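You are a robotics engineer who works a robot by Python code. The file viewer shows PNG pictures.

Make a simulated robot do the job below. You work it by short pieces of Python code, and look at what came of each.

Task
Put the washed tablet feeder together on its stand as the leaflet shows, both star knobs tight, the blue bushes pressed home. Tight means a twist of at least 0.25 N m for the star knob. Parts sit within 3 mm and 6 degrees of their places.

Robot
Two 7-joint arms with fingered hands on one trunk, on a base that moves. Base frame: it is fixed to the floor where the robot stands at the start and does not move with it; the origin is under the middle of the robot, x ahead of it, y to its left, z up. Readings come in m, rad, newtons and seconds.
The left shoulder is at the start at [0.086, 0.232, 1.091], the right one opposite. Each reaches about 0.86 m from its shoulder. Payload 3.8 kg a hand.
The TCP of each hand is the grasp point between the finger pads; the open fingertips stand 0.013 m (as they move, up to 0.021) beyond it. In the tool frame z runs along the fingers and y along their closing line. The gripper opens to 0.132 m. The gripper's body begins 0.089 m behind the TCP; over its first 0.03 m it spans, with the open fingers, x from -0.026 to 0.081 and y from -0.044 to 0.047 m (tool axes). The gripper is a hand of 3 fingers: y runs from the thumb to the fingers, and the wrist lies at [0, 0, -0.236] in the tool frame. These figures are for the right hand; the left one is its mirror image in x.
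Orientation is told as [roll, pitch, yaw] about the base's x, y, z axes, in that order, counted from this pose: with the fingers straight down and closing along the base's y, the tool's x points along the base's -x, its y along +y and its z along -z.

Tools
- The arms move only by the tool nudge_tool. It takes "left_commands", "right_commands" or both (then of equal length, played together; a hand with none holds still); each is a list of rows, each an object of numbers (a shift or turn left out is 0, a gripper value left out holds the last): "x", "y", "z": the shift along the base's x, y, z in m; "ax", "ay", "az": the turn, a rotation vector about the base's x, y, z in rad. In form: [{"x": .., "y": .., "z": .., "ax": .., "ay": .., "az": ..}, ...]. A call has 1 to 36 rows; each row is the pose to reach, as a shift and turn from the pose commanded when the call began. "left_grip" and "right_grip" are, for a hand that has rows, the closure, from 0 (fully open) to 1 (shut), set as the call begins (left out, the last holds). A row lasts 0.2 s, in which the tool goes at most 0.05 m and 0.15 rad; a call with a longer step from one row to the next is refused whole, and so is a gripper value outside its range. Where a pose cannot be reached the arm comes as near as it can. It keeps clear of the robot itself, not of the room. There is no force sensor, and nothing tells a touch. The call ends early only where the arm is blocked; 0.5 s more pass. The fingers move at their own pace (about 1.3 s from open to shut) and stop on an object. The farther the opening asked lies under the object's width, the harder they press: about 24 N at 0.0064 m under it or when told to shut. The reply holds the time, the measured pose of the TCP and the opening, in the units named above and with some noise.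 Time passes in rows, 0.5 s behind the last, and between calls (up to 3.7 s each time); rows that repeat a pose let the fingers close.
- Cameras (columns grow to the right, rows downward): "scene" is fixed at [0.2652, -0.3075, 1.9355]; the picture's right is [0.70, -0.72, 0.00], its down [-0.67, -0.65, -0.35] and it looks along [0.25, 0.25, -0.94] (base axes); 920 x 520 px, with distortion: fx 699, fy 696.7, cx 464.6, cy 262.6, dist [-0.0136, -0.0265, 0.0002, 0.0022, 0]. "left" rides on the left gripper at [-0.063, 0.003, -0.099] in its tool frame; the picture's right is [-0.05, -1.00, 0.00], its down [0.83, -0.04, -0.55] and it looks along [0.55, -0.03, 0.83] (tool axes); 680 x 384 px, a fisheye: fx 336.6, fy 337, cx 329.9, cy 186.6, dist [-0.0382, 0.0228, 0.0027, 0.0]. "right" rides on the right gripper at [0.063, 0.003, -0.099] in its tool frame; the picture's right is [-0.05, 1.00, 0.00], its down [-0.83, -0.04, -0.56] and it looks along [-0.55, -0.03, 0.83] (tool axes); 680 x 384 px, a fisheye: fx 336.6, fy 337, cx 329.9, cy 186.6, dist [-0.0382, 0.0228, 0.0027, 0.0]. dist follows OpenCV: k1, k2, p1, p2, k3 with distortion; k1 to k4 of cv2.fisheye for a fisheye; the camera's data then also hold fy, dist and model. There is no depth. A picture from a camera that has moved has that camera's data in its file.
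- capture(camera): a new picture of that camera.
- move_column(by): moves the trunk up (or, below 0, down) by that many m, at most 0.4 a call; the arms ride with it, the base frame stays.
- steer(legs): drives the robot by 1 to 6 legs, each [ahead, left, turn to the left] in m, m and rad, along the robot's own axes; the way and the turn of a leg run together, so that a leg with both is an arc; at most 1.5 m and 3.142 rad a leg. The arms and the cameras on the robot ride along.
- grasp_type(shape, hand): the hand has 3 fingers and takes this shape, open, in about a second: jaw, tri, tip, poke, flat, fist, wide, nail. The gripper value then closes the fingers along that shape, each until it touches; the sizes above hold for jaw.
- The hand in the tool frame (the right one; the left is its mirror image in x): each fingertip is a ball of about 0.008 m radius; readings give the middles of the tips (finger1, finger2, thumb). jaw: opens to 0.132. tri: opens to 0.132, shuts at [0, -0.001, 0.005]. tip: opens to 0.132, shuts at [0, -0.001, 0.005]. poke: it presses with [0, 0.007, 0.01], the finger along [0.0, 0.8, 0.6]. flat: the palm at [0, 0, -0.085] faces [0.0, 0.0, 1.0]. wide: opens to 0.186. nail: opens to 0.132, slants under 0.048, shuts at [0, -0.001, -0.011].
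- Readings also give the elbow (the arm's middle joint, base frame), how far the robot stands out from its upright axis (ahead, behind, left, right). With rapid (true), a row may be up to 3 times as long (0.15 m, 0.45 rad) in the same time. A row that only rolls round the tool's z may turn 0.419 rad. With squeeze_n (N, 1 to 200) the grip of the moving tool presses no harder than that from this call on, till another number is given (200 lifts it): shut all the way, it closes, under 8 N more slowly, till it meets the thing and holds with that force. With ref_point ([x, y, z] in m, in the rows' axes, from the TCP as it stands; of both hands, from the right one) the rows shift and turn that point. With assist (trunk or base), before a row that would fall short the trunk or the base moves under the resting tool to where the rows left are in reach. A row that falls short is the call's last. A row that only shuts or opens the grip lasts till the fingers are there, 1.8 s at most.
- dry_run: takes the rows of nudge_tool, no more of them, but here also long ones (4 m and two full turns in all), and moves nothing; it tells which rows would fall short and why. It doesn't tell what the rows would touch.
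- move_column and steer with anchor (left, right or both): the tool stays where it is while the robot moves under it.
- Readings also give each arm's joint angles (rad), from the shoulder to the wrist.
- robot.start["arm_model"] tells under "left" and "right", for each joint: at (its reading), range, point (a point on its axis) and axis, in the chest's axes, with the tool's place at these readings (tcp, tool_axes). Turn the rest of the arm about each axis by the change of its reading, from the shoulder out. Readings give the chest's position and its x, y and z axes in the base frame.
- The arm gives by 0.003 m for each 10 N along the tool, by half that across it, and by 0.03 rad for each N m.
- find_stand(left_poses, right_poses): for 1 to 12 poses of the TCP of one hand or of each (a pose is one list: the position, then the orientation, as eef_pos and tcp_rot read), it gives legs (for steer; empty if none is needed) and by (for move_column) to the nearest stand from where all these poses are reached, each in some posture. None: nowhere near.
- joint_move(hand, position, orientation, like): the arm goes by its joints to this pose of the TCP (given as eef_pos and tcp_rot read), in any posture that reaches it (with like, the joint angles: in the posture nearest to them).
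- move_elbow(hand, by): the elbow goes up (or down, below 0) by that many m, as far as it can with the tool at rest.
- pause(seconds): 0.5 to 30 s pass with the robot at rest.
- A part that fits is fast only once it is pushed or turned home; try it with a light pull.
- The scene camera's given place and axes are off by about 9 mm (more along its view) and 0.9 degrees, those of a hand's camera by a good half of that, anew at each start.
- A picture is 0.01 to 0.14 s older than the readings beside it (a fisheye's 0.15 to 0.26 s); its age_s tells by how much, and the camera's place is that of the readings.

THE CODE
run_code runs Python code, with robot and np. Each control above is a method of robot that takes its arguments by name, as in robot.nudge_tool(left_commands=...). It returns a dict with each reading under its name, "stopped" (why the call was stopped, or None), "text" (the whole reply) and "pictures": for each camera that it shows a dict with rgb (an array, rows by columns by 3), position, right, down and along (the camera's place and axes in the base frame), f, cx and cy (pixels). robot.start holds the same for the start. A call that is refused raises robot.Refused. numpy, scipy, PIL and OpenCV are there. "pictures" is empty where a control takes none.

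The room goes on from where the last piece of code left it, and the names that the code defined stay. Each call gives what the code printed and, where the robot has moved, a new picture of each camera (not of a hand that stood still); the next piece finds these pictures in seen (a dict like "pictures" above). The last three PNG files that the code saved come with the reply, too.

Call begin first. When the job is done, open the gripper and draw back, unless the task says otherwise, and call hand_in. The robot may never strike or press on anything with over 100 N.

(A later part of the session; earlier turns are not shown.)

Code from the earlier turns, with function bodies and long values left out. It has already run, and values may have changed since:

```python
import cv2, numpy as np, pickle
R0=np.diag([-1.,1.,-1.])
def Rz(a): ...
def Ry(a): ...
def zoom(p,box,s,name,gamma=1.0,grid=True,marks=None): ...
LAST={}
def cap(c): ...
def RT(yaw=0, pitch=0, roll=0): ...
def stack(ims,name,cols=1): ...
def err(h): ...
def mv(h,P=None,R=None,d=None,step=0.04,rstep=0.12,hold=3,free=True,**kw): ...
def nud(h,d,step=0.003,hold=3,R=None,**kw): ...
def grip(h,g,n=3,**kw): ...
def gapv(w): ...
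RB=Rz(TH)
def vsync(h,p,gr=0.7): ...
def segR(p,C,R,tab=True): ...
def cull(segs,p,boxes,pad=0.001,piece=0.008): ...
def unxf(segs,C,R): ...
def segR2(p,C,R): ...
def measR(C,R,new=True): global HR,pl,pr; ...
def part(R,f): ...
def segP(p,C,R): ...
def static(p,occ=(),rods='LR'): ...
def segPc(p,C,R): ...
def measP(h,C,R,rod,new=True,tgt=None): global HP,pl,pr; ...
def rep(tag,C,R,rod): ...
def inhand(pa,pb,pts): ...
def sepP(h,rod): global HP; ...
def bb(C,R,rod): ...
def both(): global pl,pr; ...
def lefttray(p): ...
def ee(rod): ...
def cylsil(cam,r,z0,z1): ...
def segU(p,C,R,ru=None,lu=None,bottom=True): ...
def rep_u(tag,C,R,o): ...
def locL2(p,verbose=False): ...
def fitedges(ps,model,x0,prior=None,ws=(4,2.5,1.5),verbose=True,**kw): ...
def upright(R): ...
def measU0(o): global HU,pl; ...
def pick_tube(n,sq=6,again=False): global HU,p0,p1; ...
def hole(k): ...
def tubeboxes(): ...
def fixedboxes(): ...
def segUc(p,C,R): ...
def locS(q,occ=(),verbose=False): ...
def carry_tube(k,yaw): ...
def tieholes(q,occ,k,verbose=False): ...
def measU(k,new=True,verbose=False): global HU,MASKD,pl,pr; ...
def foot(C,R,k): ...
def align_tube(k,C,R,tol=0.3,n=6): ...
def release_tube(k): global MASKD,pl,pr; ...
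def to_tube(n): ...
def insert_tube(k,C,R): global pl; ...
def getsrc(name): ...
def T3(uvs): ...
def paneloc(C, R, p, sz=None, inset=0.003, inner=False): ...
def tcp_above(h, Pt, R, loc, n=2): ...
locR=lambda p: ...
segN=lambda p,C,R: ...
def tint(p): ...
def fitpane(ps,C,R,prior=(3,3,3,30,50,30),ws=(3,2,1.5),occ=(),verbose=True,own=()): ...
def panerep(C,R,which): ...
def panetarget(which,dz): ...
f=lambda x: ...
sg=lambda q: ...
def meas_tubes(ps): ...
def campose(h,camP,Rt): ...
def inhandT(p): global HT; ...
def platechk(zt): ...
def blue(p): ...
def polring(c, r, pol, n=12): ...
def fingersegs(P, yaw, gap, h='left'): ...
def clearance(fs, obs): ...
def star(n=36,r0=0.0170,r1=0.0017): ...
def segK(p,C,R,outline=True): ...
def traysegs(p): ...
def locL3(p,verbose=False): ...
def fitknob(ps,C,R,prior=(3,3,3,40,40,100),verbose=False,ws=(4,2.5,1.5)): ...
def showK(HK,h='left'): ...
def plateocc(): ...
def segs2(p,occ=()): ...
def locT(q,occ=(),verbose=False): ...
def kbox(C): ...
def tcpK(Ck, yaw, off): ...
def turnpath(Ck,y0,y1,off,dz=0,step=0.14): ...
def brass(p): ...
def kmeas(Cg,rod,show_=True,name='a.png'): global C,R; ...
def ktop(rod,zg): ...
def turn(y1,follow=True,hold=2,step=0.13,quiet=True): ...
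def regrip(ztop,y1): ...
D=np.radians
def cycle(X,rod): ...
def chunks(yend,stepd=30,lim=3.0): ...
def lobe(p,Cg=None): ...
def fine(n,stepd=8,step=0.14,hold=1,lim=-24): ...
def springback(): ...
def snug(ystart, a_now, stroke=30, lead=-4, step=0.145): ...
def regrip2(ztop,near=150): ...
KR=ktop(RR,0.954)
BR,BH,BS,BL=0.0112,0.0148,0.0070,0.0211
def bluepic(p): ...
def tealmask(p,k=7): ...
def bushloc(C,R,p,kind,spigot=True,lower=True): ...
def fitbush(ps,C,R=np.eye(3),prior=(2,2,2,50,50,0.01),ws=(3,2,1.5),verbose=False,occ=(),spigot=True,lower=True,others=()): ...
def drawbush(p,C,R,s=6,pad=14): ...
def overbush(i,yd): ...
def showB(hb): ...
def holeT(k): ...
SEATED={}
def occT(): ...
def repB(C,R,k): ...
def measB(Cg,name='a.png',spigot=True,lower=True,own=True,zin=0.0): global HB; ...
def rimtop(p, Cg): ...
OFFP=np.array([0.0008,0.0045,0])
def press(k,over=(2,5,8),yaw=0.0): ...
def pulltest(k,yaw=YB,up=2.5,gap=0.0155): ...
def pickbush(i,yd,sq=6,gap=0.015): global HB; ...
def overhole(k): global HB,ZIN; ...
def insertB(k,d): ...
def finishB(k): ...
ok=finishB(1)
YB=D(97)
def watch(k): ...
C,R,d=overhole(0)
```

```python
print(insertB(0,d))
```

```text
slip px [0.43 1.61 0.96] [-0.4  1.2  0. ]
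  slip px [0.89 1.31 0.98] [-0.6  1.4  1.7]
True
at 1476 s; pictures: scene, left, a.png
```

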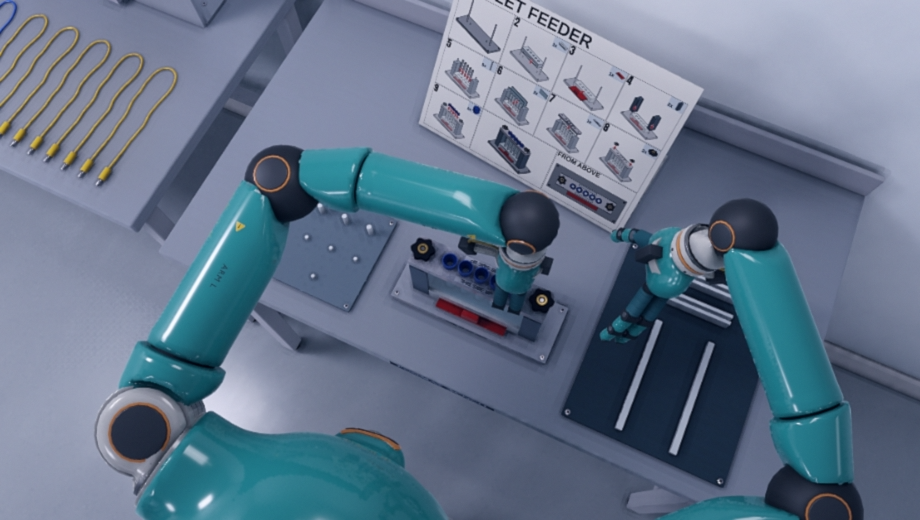

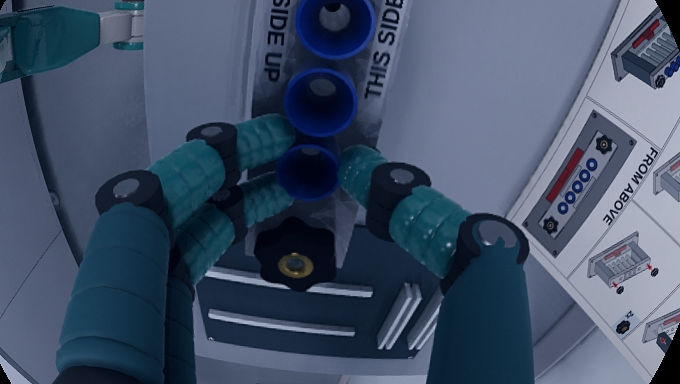

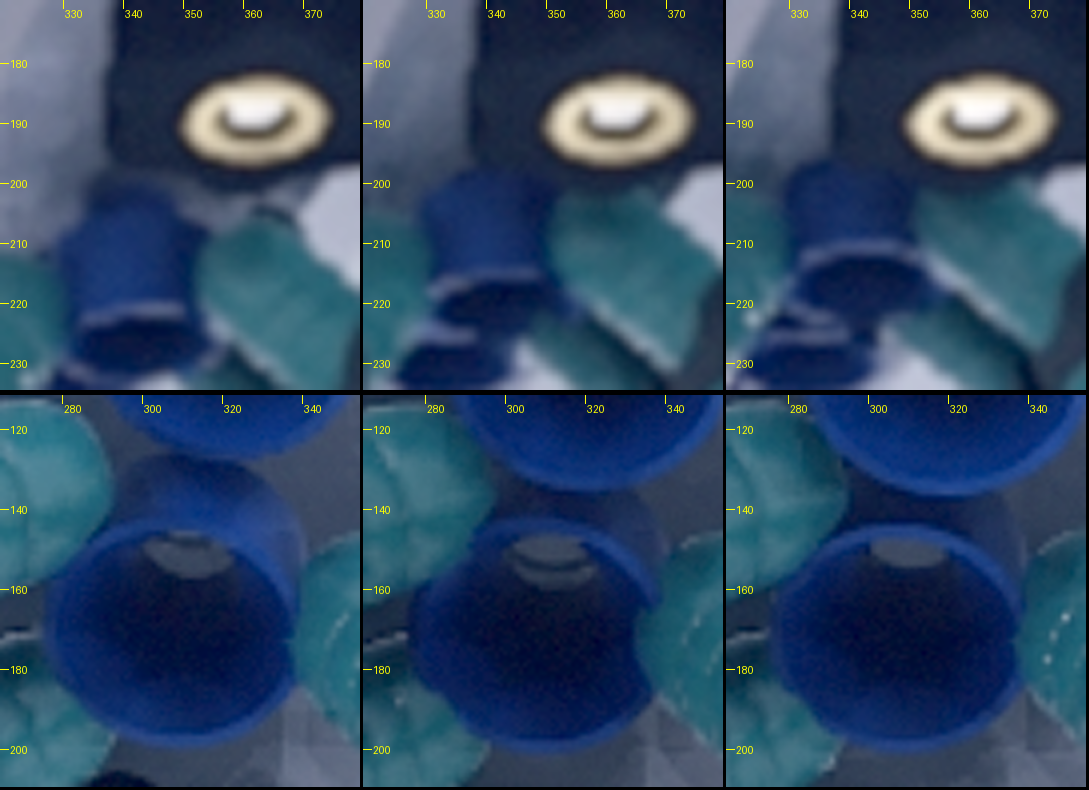

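```python
finishB(0)
```

```text
top [ 0.03  2.13 15.39] foot [ 0.05  1.62 -5.7 ] tilt [-1. 24.] in hand [ 0.3  2.8 -0.3] cmd z 976.1
  vision TCP [ 481.  -323.1  980.4] cmd off [ 0.5 -0.5  0.4] [-1.6 -2.1 -0.3]
  over 4 give 3.3 ~N 11 [0.8 2.  1.8] [ -2. -10.   2.] [[-11.9, 1.7, 3.6], [12.0, 0.9, 2.5], [0.4, -2.0, 1.6]]
  over 8 give 6.9 ~N 23 [0.8 2.4 5.4] [ -3. -12.   2.] [[-12.5, -0.4, 2.8], [12.0, 0.9, 2.5], [0.4, -2.0, 1.6]]
  moved by press [1.67 0.02 0.86]
  vision TCP [ 482.2 -317.   970.3] cmd off [-0.5  0.2  2. ] [0.5 0.3 4.3]
left cmd [ 482.9 -317.3  953.9] err [ 0.3  0.6 -2.2] [ 4. -0.  1.] gap 0.0163 t 1498.9
left cmd [ 482.9 -317.3  956.4] err [ 0.4  0.2 -1.1] [ 4. -0.  1.] gap 0.0117 t 1500.4
  moved by pull [ 0.41 -0.39  0.94] slip in own [-8. -8.  1.]
at 1503 s; pictures: scene, left, b.png
```

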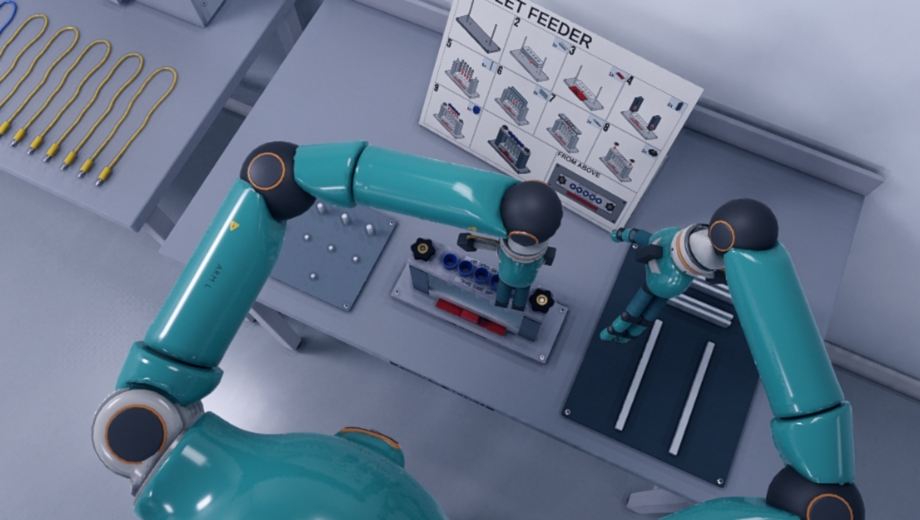

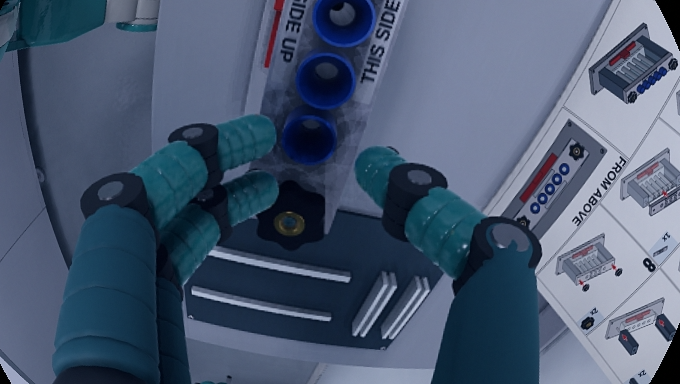

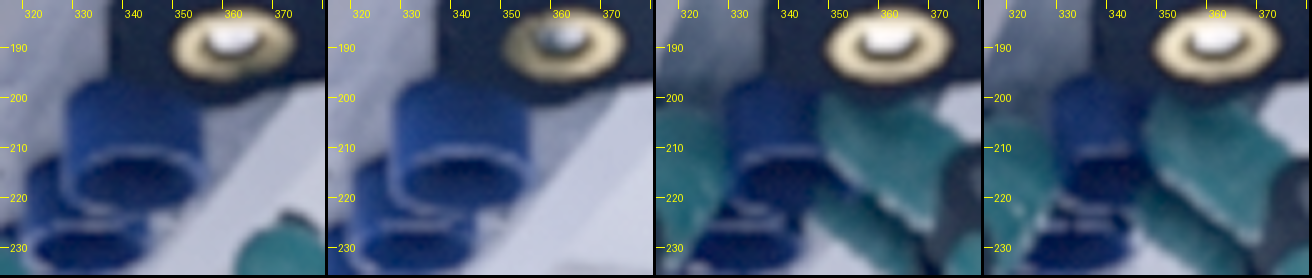

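```python
a,b,c,bl,cl=pulltest(0,up=2.5,gap=0.0175)
grip('left',gapv(0.027),n=5)
nud('left',(0,0,20),step=0.005)
e=cap('right')
ims=[zoom(x,(315,180,375,240),6,None) for x in (a,b,c,e)]+[zoom(x,(265,120,355,210),4,None) for x in (bl,cl)]
stack(ims,'a.png',4)
```

```text
vision TCP [ 483.5 -317.9  966.5] cmd off [ 0.6 -0.4 -0.9] [0.2 0.8 5.9]
left cmd [ 482.9 -317.3  953.9] err [-0.8  1.7 -1.9] [-5. -2. -6.] gap 0.0165 t 1508.8
left cmd [ 482.9 -317.3  956.4] err [ 0.7  0.8 -0.4] [-5. -2. -6.] gap 0.0165 t 1510.1
left cmd [ 482.9 -317.3  956.4] err [ 0.7  0.8 -0.5] [-5. -2. -6.] gap 0.0255 t 1511.7
left cmd [ 482.9 -317.3  976.4] err [-0.7 -0.3 -1.3] [-5. -2. -6.] gap 0.0255 t 1513.2
at 1513 s; pictures: scene, left, a.png
```

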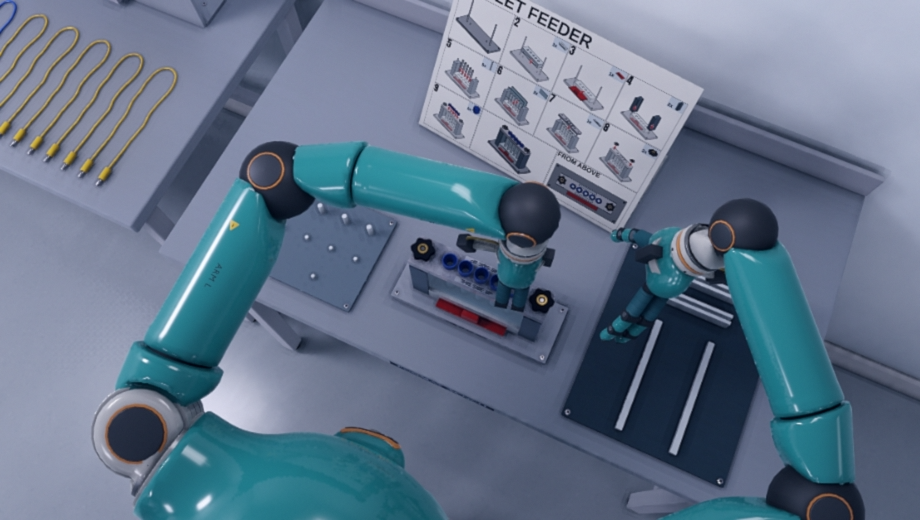

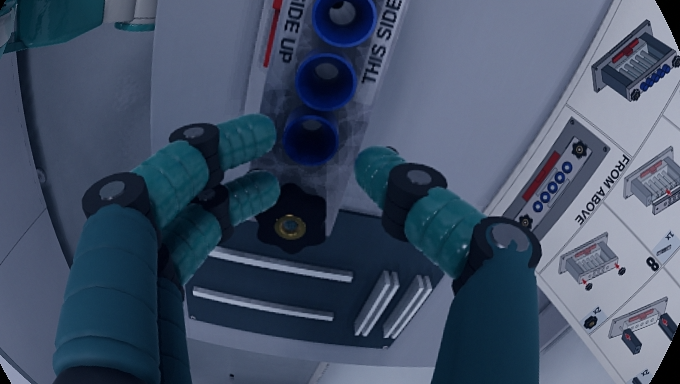

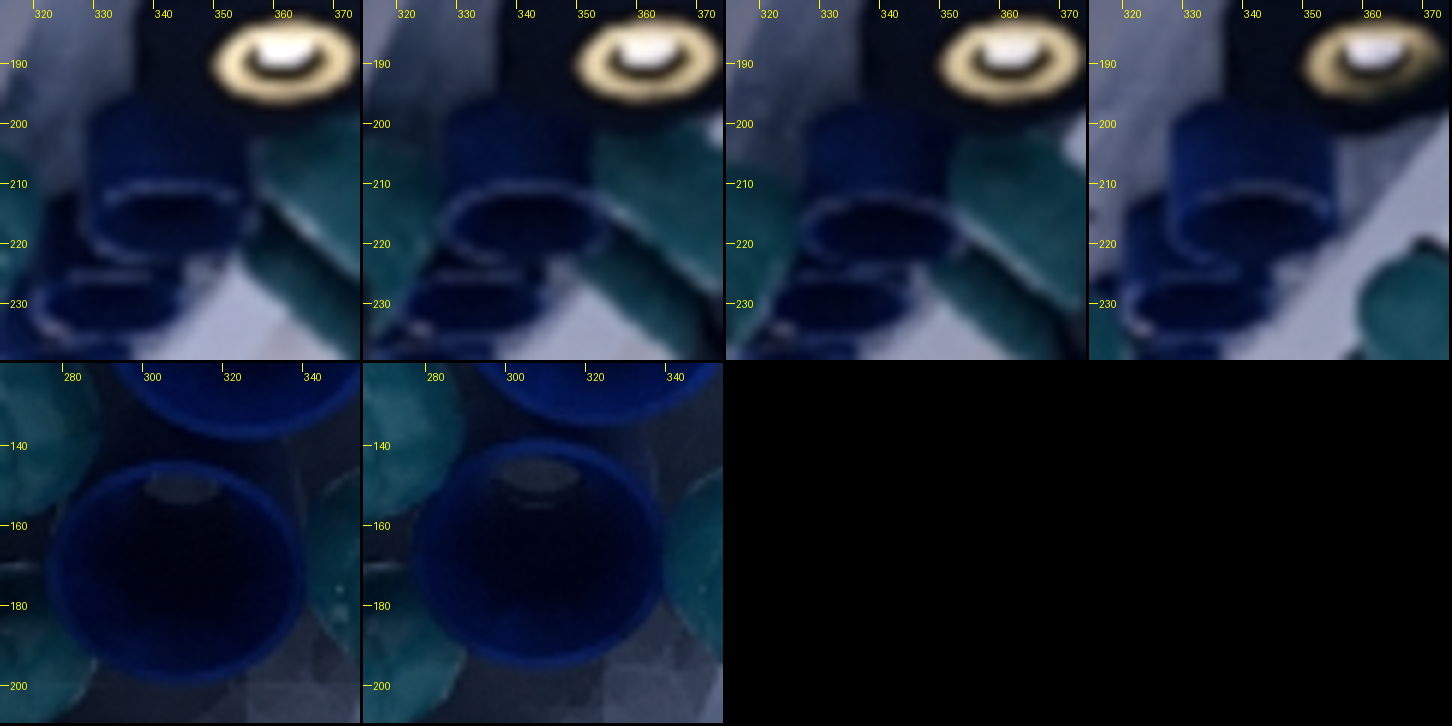

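```python
import inspect
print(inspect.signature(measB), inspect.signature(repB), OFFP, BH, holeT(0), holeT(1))
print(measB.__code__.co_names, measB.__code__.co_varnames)
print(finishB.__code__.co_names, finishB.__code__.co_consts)
ims=[zoom(press.pl,(240,90,420,260),4,None,gamma=0.6), zoom(cap('left'),(240,30,420,200),4,None,gamma=0.6), zoom(cap('right'),(290,160,390,260),7,None,gamma=0.6)]
stack(ims,'a.png',2)
```

```text
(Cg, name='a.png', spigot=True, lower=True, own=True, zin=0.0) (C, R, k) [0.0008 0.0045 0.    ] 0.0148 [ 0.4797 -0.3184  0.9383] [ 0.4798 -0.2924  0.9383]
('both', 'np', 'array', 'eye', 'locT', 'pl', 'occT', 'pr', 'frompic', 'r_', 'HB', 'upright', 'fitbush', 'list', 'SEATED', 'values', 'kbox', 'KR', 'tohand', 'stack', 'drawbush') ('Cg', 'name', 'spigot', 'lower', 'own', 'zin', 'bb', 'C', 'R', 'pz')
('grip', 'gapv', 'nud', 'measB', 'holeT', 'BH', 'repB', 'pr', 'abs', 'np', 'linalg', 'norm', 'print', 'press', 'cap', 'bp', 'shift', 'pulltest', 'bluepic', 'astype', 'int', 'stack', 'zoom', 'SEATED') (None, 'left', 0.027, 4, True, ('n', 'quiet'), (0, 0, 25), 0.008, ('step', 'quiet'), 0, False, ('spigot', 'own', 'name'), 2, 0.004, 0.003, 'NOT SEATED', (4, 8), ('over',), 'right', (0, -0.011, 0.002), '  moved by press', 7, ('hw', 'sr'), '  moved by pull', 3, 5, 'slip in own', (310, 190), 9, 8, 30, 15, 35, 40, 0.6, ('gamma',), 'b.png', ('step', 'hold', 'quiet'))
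at 1513 s; pictures: a.png
```

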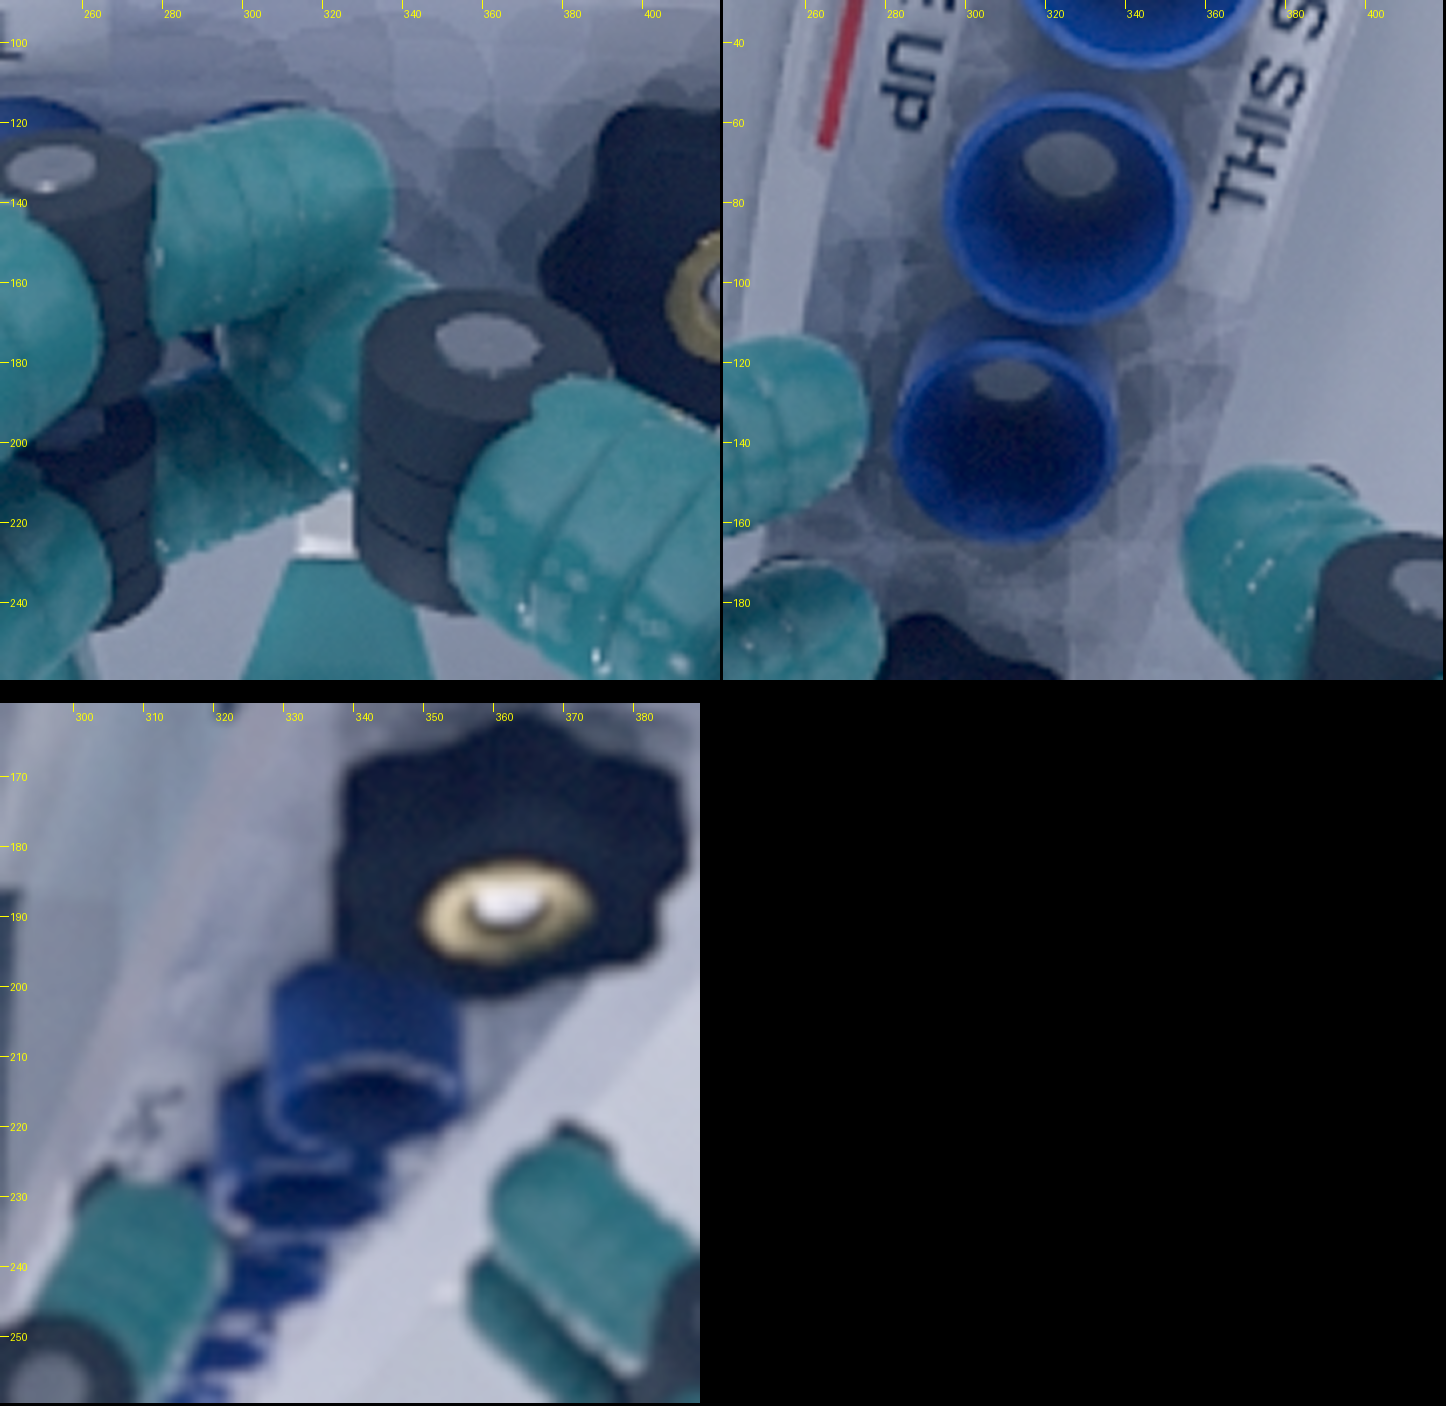

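```python
from scipy.spatial.transform import Rotation as Rot
def press2(k,over=(3,6,9,11),maxgive=9.0):
    Ct=holeT(k)+[0,0,BH]
    Rr=RT(0.0)
    mv('left',None,None,quiet=True) if False else None
    mv('left',Ct+[0,-0.001,0.032],Rr,grip=gapv(0.02),quiet=True)
    grip('left',1.0,n=9,squeeze_n=200)
    T=np.array(LAST['left_fingertips']); print('tips',(T*1000).round(1).tolist())
    a=T[1]-T[0]
    ang=np.arctan2(a[2],a[0])       # rotate about tool y so that a is level
    Rl=Rr@Rot.from_rotvec([0,ang,0]).as_matrix()
    print('level',round(ang*1000),(RB.T@Rl@a*1000).round(2))
    mid=(T[0]+T[1])/2
    Pc=Ct-RB.T@Rl@mid+[0,0,0.008]
    mv('left',Pc+[0,0,0.014],Rl,quiet=True)
    q=locT(cap('left'),occT()+[(Ct,np.eye(3),(0.023,0.023,0.015))]); vsync('left',q)
    mv('left',Pc+[0,0,0.003],Rl,step=0.004,free=False,quiet=True)
    es=[err('left')[0]]
    for i in range(3):
        nud('left',(0,0,0),quiet=True) if False else grip('left',1.0,n=1,quiet=True)
        es.append(err('left')[0])
    e0=np.mean(es,0); print('e0',e0.round(1))
    ims=[cap('right')]; pls=[cap('left')]
    for o in over:
        mv('left',Pc-[0,0,o/1000],Rl,step=0.001,free=False,quiet=True); e,er=err('left')
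        print('  over',o,'give',round(e[2]-e0[2],1),'~N',round((e[2]-e0[2])/0.3),e.round(1),er.round(0),np.round(np.array(LAST['left_fingertips'])*1000,1).tolist())
        ims.append(cap('right'))
        if e[2]-e0[2]>maxgive: break
    pls.append(cap('left'))
    mv('left',Pc+[0,0,0.03],Rl,step=0.004,free=False,quiet=True)
    ims.append(cap('right'))
    return ims,pls
ims,pls=press2(0)
stack([zoom(x,(310,180,380,250),5,None,gamma=0.6) for x in ims]+[zoom(x,(240,90,415,265),2,None,gamma=0.6) for x in pls],'a.png',4)
```

```text
left cmd [ 479.7 -319.5  985.2] err [-0.2 -0.2  0.2] [ 1. -0. -3.] gap 0.0003 t 1519.5
tips [[-12.3, 1.3, 3.6], [11.8, 2.2, 4.4], [-0.1, -0.8, 1.9]]
level 33 [-24.11   0.9   -0.  ]
  vision TCP [ 479.7 -320.6  979.2] cmd off [ 0.4 -0.4  0.1] [-1.5  4.6 -1.9]
e0 [-1.1  0.7 -0.3]
  over 3 give 3.3 ~N 11 [0.2 1.9 3. ] [-1. -1. -2.] [[-12.0, -0.2, 2.9], [11.8, 2.2, 4.4], [-0.1, -0.8, 1.9]]
  over 6 give 6.3 ~N 21 [0.3 1.7 6. ] [-7. -5. -4.] [[-11.8, 1.2, 3.5], [11.8, 2.2, 4.4], [0.0, -3.8, 3.7]]
  over 9 give 9.0 ~N 30 [0.1 2.1 8.7] [ -3. -10.  -2.] [[-11.7, -0.6, 2.7], [11.8, 1.3, 2.5], [0.0, -3.8, 3.7]]
at 1531 s; pictures: scene, left, a.png
```

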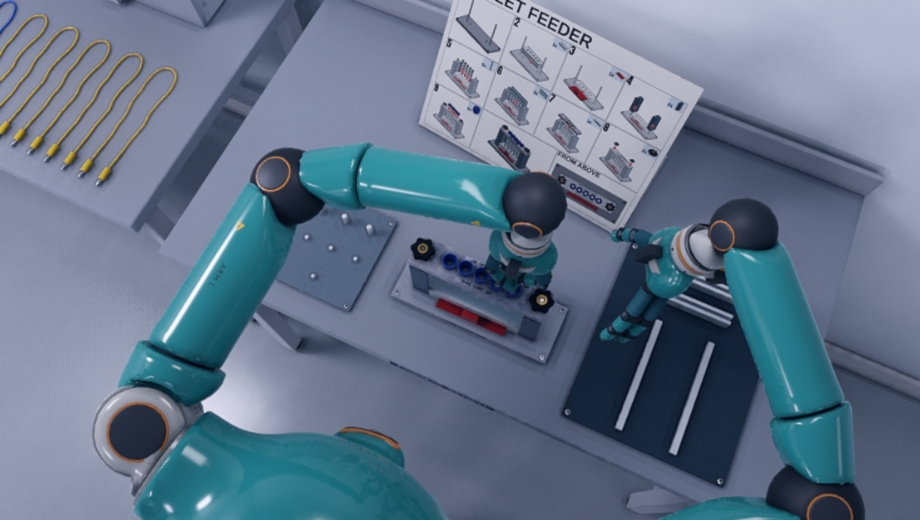

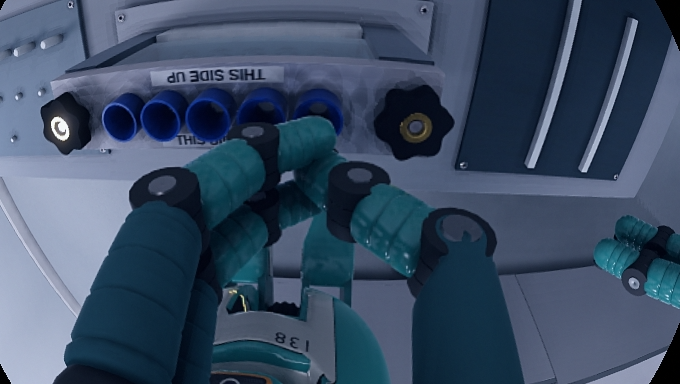

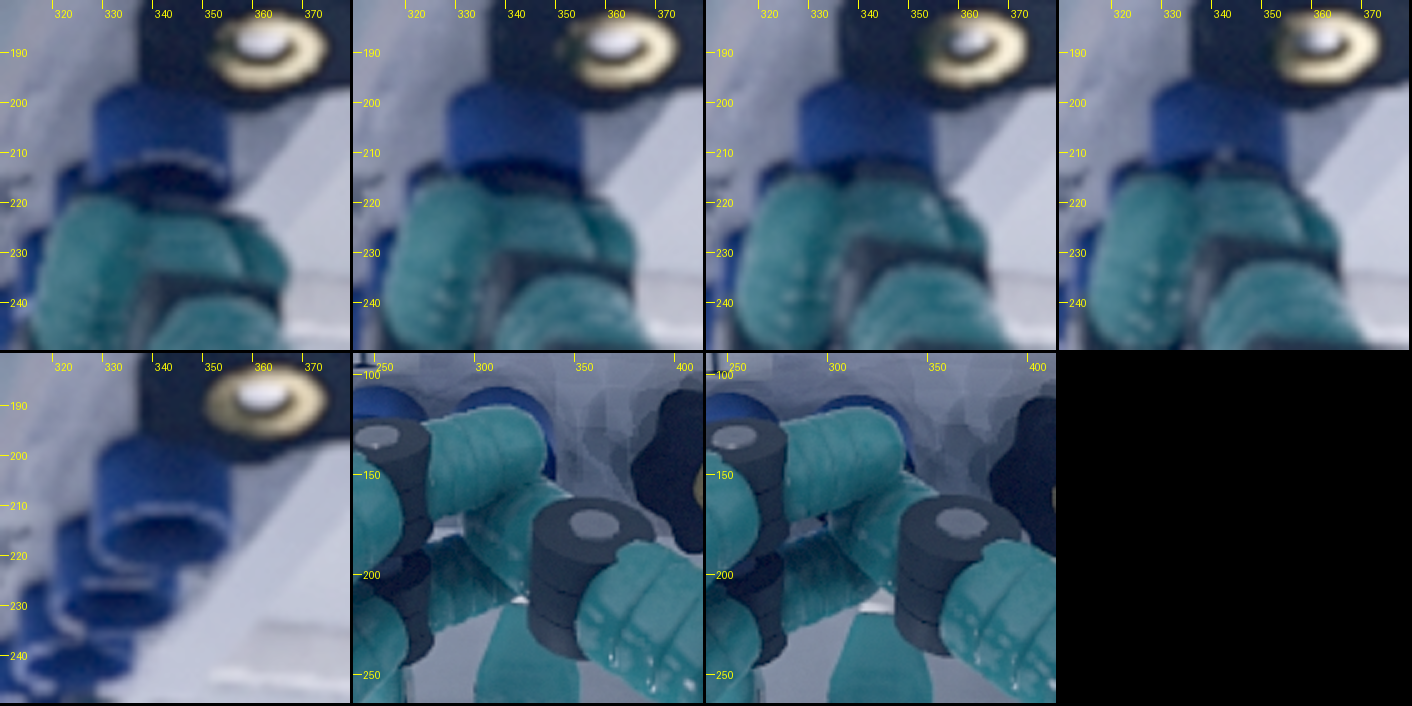

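```python
def pt(k,box,boxl=(265,120,355,210),up=3.0,gap=0.0165):
    a,b,c,bl,cl=pulltest(k,up=up,gap=gap)
    grip('left',gapv(0.027),n=5,quiet=True)
    nud('left',(0,0,25),step=0.005,quiet=True)
    e=cap('right')
    ims=[zoom(x,box,6,None,gamma=0.55) for x in (a,b,c,e)]+[zoom(x,boxl,4,None,gamma=0.55) for x in (bl,cl)]
    stack(ims,'a.png',4)
    return a,b,c,e,bl,cl
PT0=pt(0,(315,180,375,240))
```

```text
vision TCP [ 482.9 -315.4  968.2] cmd off [0.1 1.8 0.1] [-1.4 -0.7 -0.6]
left cmd [ 482.9 -317.3  953.9] err [-1.2 -1.7  0.7] [ 1.  3. -1.] gap 0.0161 t 1540.9
left cmd [ 482.9 -317.3  956.9] err [-0.9 -0.2 -1.6] [ 1.  3. -1.] gap 0.0154 t 1542.2
at 1545 s; pictures: scene, left, a.png
```

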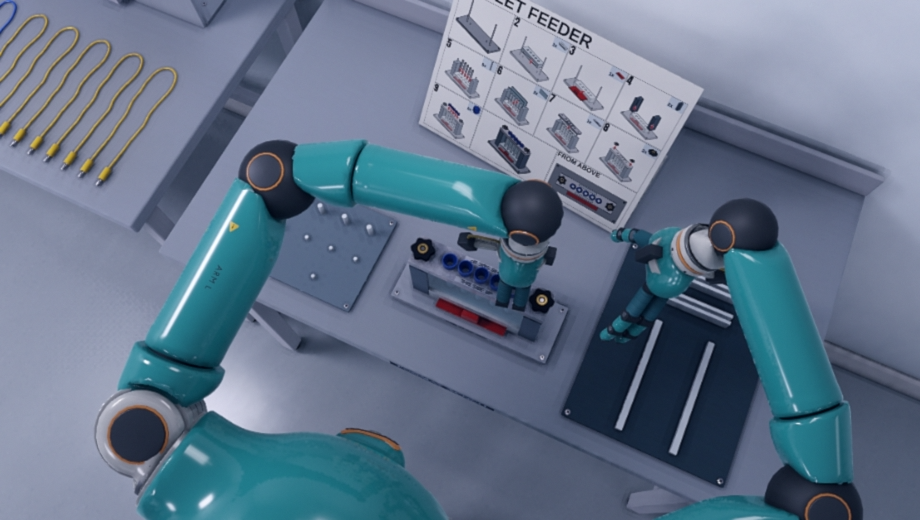

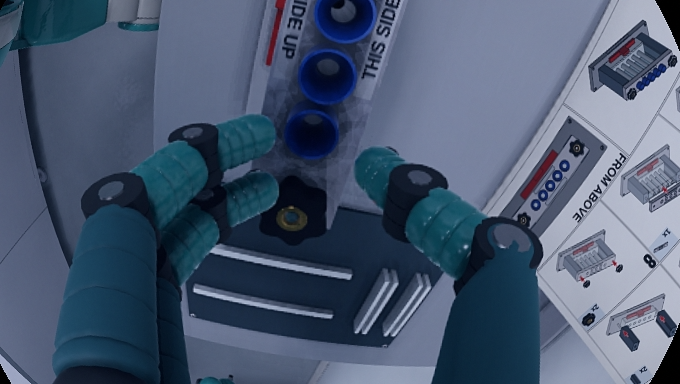

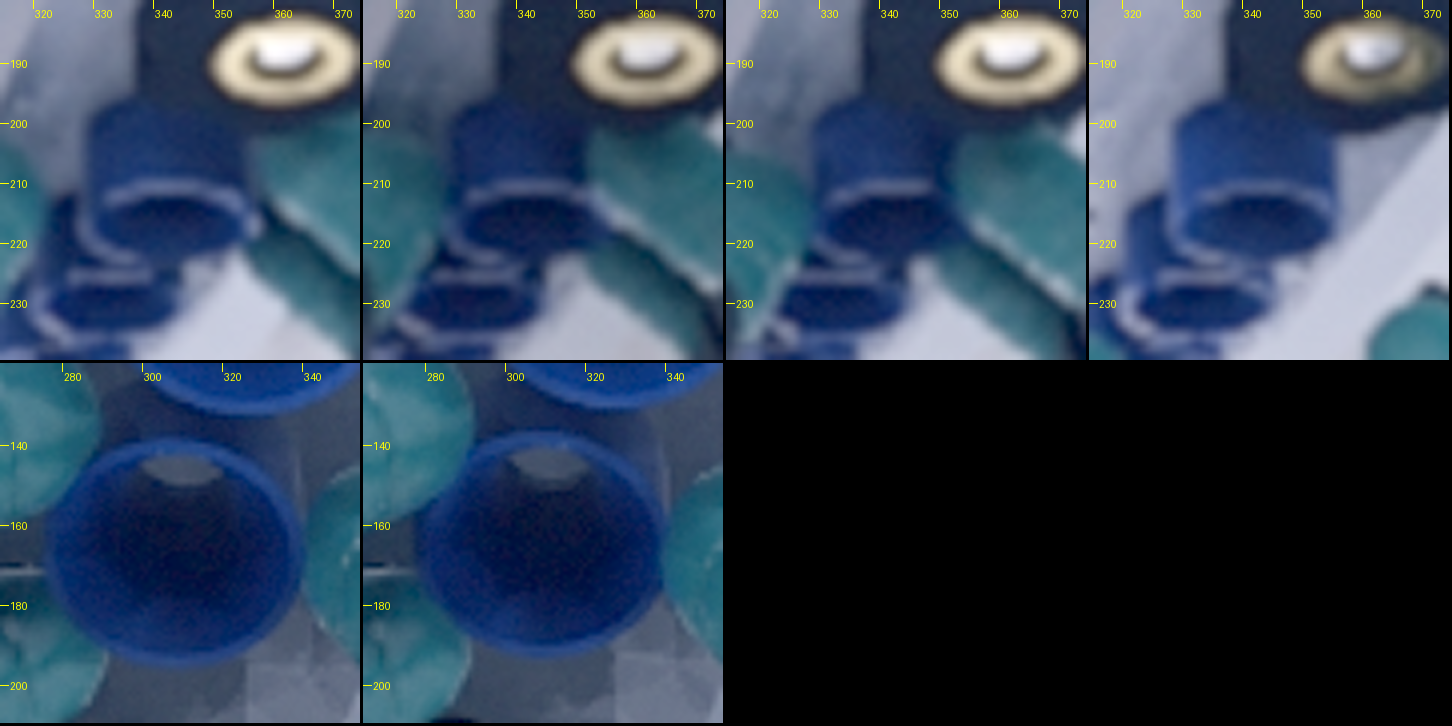

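```python
out=[]
for k in (1,2):
    print('k',k)
    ims,pls=press2(k,over=(4,8,10),maxgive=8.5)
    out+= [zoom(ims[0],(295,205,365,275),5,None,gamma=0.6),zoom(ims[-2],(295,205,365,275),5,None,gamma=0.6),zoom(ims[-1],(295,205,365,275),5,None,gamma=0.6),zoom(pls[1],(240,90,415,265),2,None,gamma=0.6)]
stack(out,'a.png',4)
```

```text
k 1
left cmd [ 479.9 -293.4  985.1] err [0.2 0.2 0.3] [-2.  0. -2.] gap 0.0 t 1551.9
tips [[-11.8, 3.2, 4.6], [11.7, 1.3, 4.1], [-0.3, -1.6, 3.3]]
level -21 [-23.51  -1.9    0.  ]
  vision TCP [ 479.4 -296.1  979.6] cmd off [-0.1 -1.4  0.2] [-2.6  4.9 -2.1]
e0 [-0.5  1.6 -0.7]
  over 4 give 3.9 ~N 13 [-1.6  2.2  3.2] [-0. -6. -4.] [[-12.0, 2.4, 3.1], [12.3, 2.6, 4.3], [-0.3, -1.4, 2.2]]
  over 8 give 6.9 ~N 23 [-2.2  2.6  6.2] [-0. -8. -4.] [[-11.9, 1.1, 2.5], [12.4, 1.1, 3.1], [-0.3, -1.4, 2.2]]
  over 10 give 8.9 ~N 30 [-2.2  2.5  8.2] [ 3. -9. -1.] [[-11.9, 1.1, 2.5], [12.4, 1.1, 3.1], [0.6, 0.5, 1.7]]
k 2
left cmd [ 480.  -267.2  984.9] err [ 0.2  0.6 -0.7] [ 3. -5. -4.] gap 0.0 t 1568.5
tips [[-11.5, 1.9, 3.8], [11.4, 4.0, 2.3], [0.2, -0.5, 2.1]]
level -65 [-22.95   2.1   -0.  ]
  vision TCP [ 479.9 -269.9  977.7] cmd off [-0.  -0.7 -0.5] [ 0.4  1.5 -1.9]
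e0 [-0.8  2.1  0. ]
  over 4 give 3.9 ~N 13 [-1.2  2.3  4. ] [ 7. -7.  2.] [[-11.5, 1.9, 3.8], [11.4, 4.0, 2.3], [-0.5, 0.5, 1.3]]
  over 8 give 7.4 ~N 25 [-1.2  2.7  7.5] [ 4. -8.  3.] [[-11.3, 0.8, 3.6], [12.6, 3.6, 2.8], [-0.5, 0.5, 1.3]]
  over 10 give 9.4 ~N 31 [-0.1  3.1  9.5] [  3. -13.   6.] [[-12.4, 1.0, 2.8], [12.6, 3.6, 2.8], [-0.5, 0.5, 1.3]]
at 1579 s; pictures: scene, left, a.png
```

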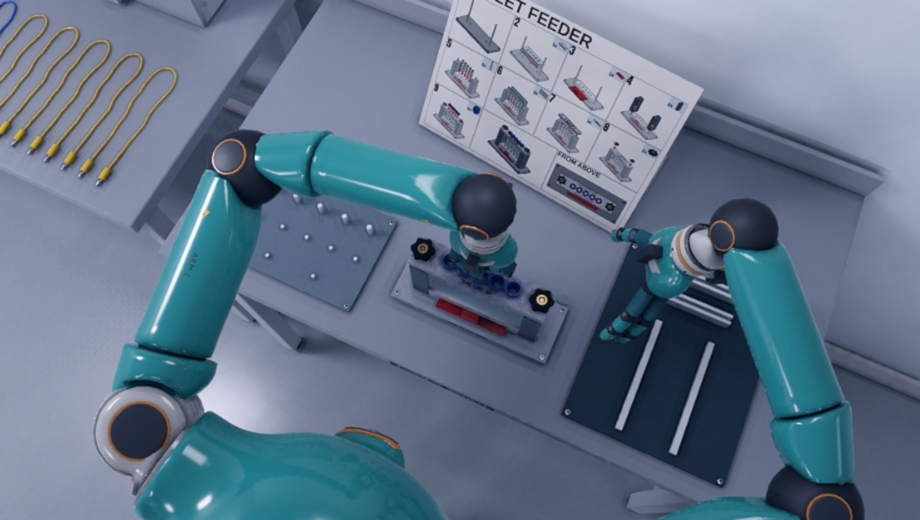

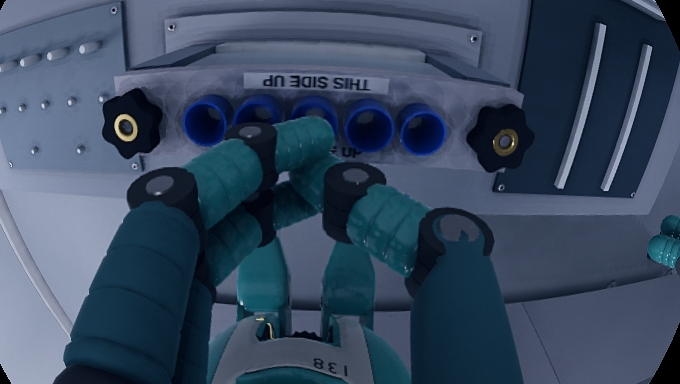

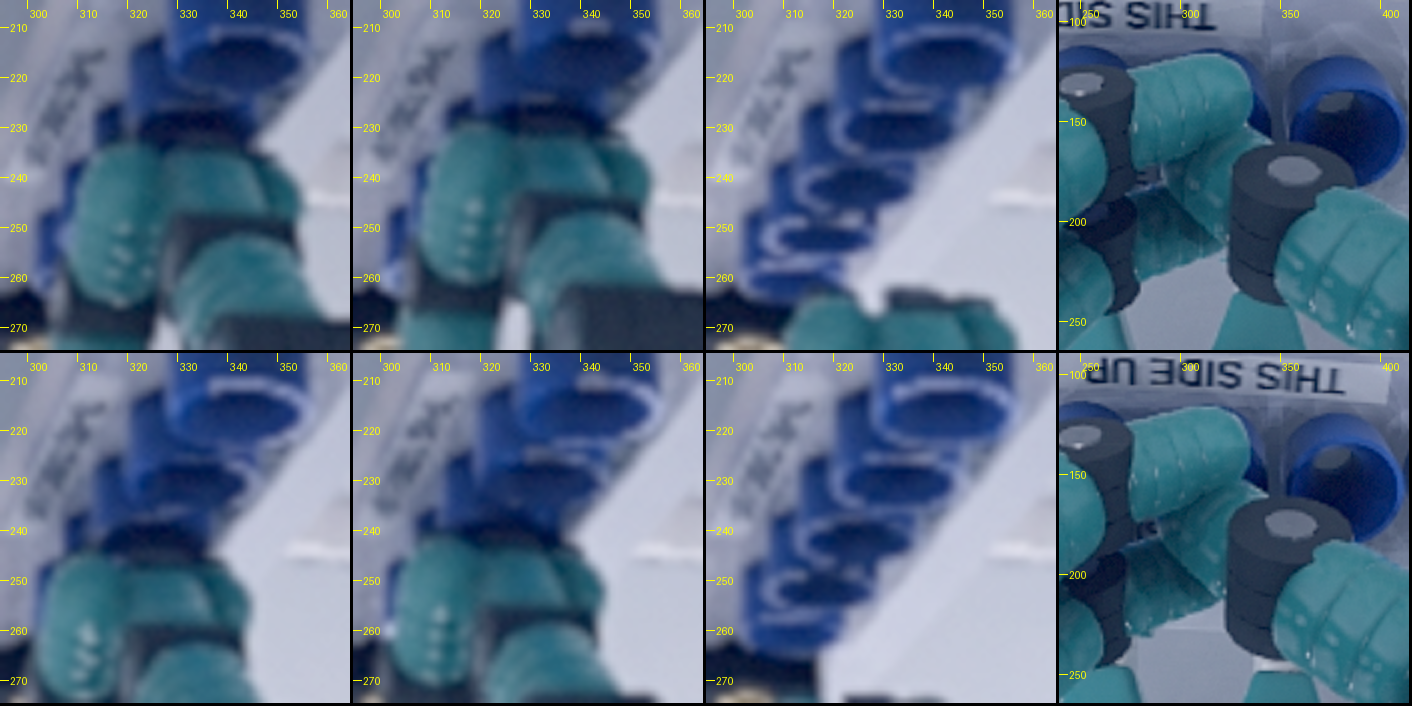

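```python
out=[]
for k in (3,4):
    print('k',k)
    ims,pls=press2(k,over=(4,8,10),maxgive=8.5)
    out+= [zoom(ims[0],(285,215,355,285),5,None,gamma=0.6),zoom(ims[-2],(285,215,355,285),5,None,gamma=0.6),zoom(ims[-1],(285,215,355,285),5,None,gamma=0.6),zoom(pls[1],(240,90,415,265),2,None,gamma=0.6)]
stack(out,'a.png',4)
```

```text
k 3
left cmd [ 480.1 -241.1  985.1] err [-0.1  1.  -0.1] [ 2. -5.  1.] gap 0.0003 t 1582.7
tips [[-11.3, 2.1, 2.6], [10.7, 1.9, 3.1], [0.2, -1.5, 2.0]]
level 23 [-22.01  -0.2   -0.  ]
  vision TCP [ 479.1 -242.1  977.1] cmd off [-0.5  0.2 -0.6] [2.3 0.8 2.5]
e0 [ 1.  -0.6  0.4]
  over 4 give 3.7 ~N 12 [0.4 0.3 4.1] [ 2. -7.  1.] [[-12.8, 1.3, 2.8], [10.7, 1.9, 3.1], [0.2, -1.5, 2.0]]
  over 8 give 7.3 ~N 24 [0.4 0.6 7.7] [ 2. -9.  3.] [[-12.8, 1.3, 2.8], [12.4, 1.3, 3.2], [-0.9, -1.5, 1.0]]
  over 10 give 8.8 ~N 29 [0.4 2.  9.2] [ 2. -9.  1.] [[-12.1, 0.9, 1.8], [12.4, 1.3, 3.2], [-0.9, -1.5, 1.0]]
k 4
left cmd [ 480.1 -215.4  985.1] err [-0.7 -0.1  0.2] [ 4. -2.  1.] gap 0.0001 t 1596.8
tips [[-12.1, 2.2, 4.4], [12.6, 1.8, 3.1], [-0.6, -1.1, 2.0]]
level -53 [-24.73  -0.4   -0.  ]
  vision TCP [ 479.3 -217.7  980.1] cmd off [-0.9 -1.3  0.8] [-2.8  2.7  2. ]
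e0 [ 2.1  1.7 -0.6]
  over 4 give 4.8 ~N 16 [1.1 2.3 4.1] [-1. -8.  0.] [[-12.1, 2.2, 4.4], [12.6, 1.8, 3.1], [-0.6, -1.1, 2.0]]
  over 8 give 8.5 ~N 28 [1.  2.5 7.8] [  2. -10.   2.] [[-12.1, 2.2, 4.4], [12.0, 1.6, 2.2], [-0.6, -1.1, 2.0]]
  over 10 give 9.8 ~N 33 [0.5 3.5 9.1] [  0. -11.   1.] [[-12.1, 1.0, 3.8], [11.8, 0.9, 2.4], [-0.6, -1.1, 2.0]]
at 1608 s; pictures: scene, left, a.png
```

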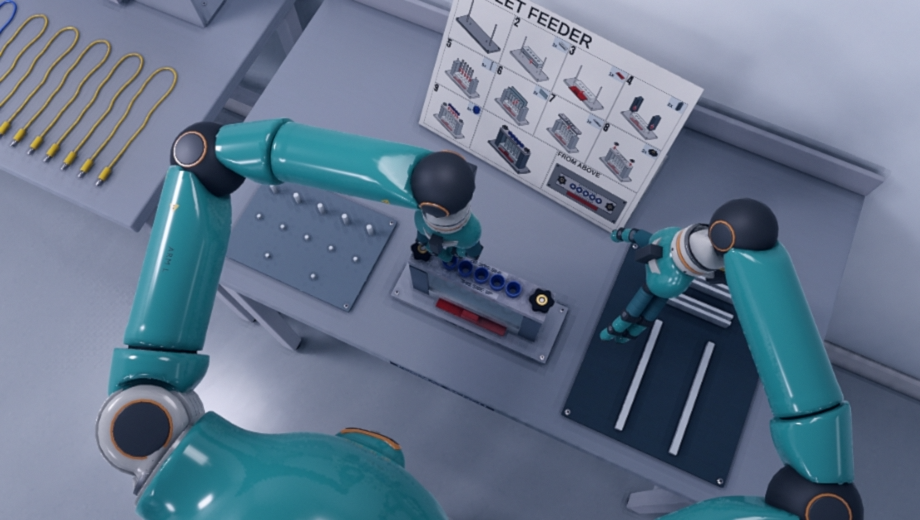

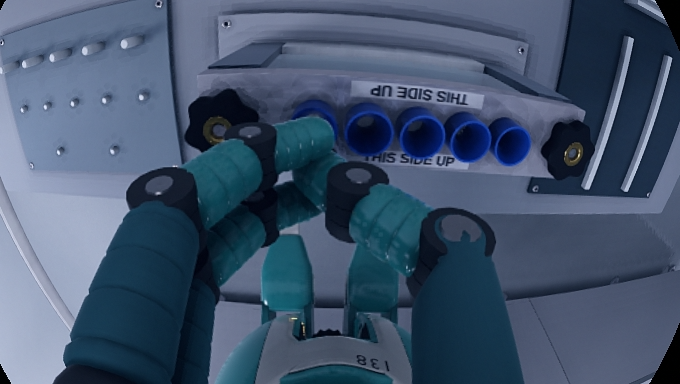

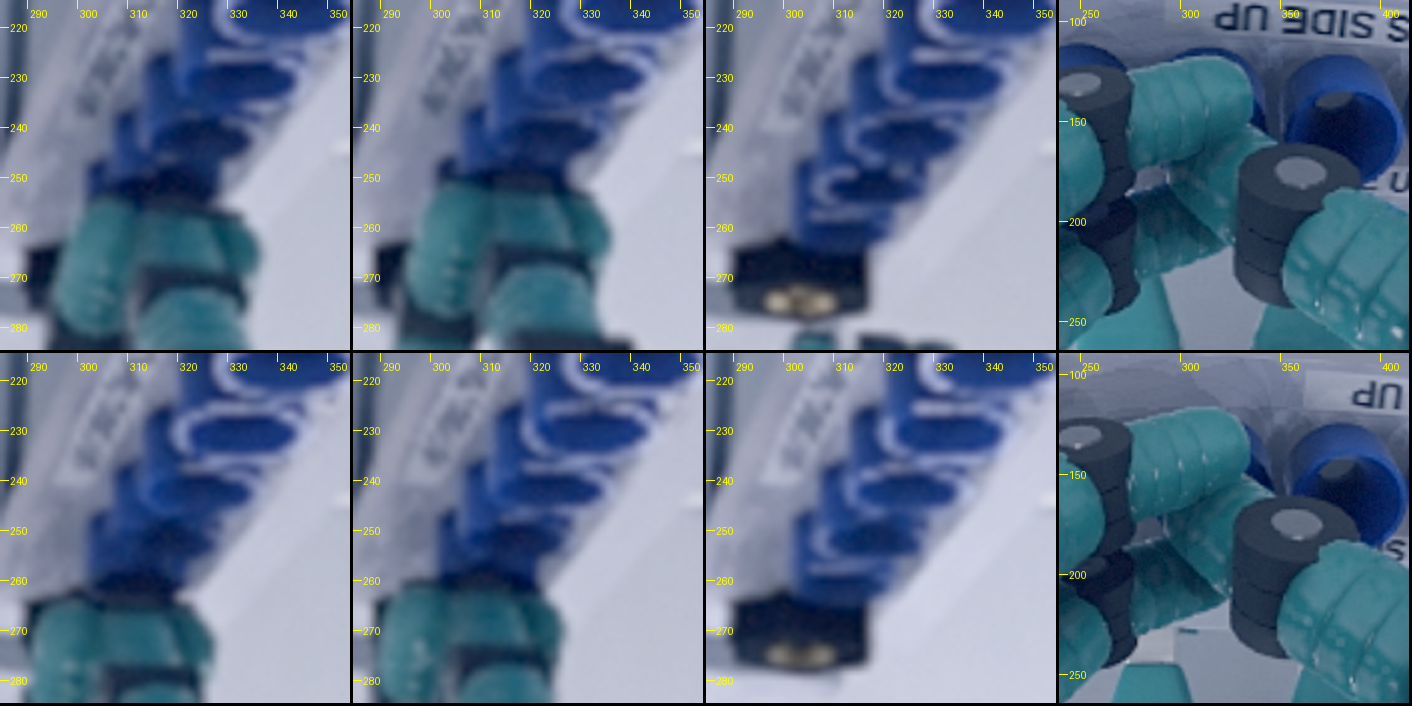

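```python
def wig(k,boxr):
    a,b,c,bl,cl=pulltest(k,up=2.5,gap=0.0165)
    nud('left',(1.5,0,0),step=0.001,quiet=True); r1,l1=cap('right'),cap('left'); g1=LAST.get('left_gripper_opening',None)
    nud('left',(-3,0,0),step=0.001,quiet=True); r2,l2=cap('right'),cap('left')
    nud('left',(1.5,0,0),step=0.001,quiet=True)
    grip('left',gapv(0.027),n=5,quiet=True)
    nud('left',(0,0,25),step=0.005,quiet=True)
    return [zoom(x,boxr,7,None,gamma=0.55) for x in (a,c,r1,r2)]+[zoom(x,(255,95,372,212),3,None,gamma=0.55) for x in (bl,cl,l1,l2)], (a,b,c,r1,r2,bl,cl,l1,l2)
mv('left',holeT(4)+[0,0,0.06],RT(YB),quiet=True)
W={}
o4,W[4]=wig(4,(290,230,340,280))
o3,W[3]=wig(3,(293,225,343,275))
stack(o4+o3,'a.png',4)
```

```text
Traceback (most recent call last):
  File "code209", line 11, in <module>
    o4,W[4]=wig(4,(290,230,340,280))
            ~~~^^^^^^^^^^^^^^^^^^^^^
  File "code209", line 2, in wig
    a,b,c,bl,cl=pulltest(k,up=2.5,gap=0.0165)
                ~~~~~~~~^^^^^^^^^^^^^^^^^^^^^
  File "code188", line 3, in pulltest
    mv('left',Pg+[0,0,0.03],Rr,grip=gapv(0.027),quiet=True)
    ~~^^^^^^^^^^^^^^^^^^^^^^^^^^^^^^^^^^^^^^^^^^^^^^^^^^^^^
TypeError: 'dict' object is not callable
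at 1611 s; pictures: scene, left
```

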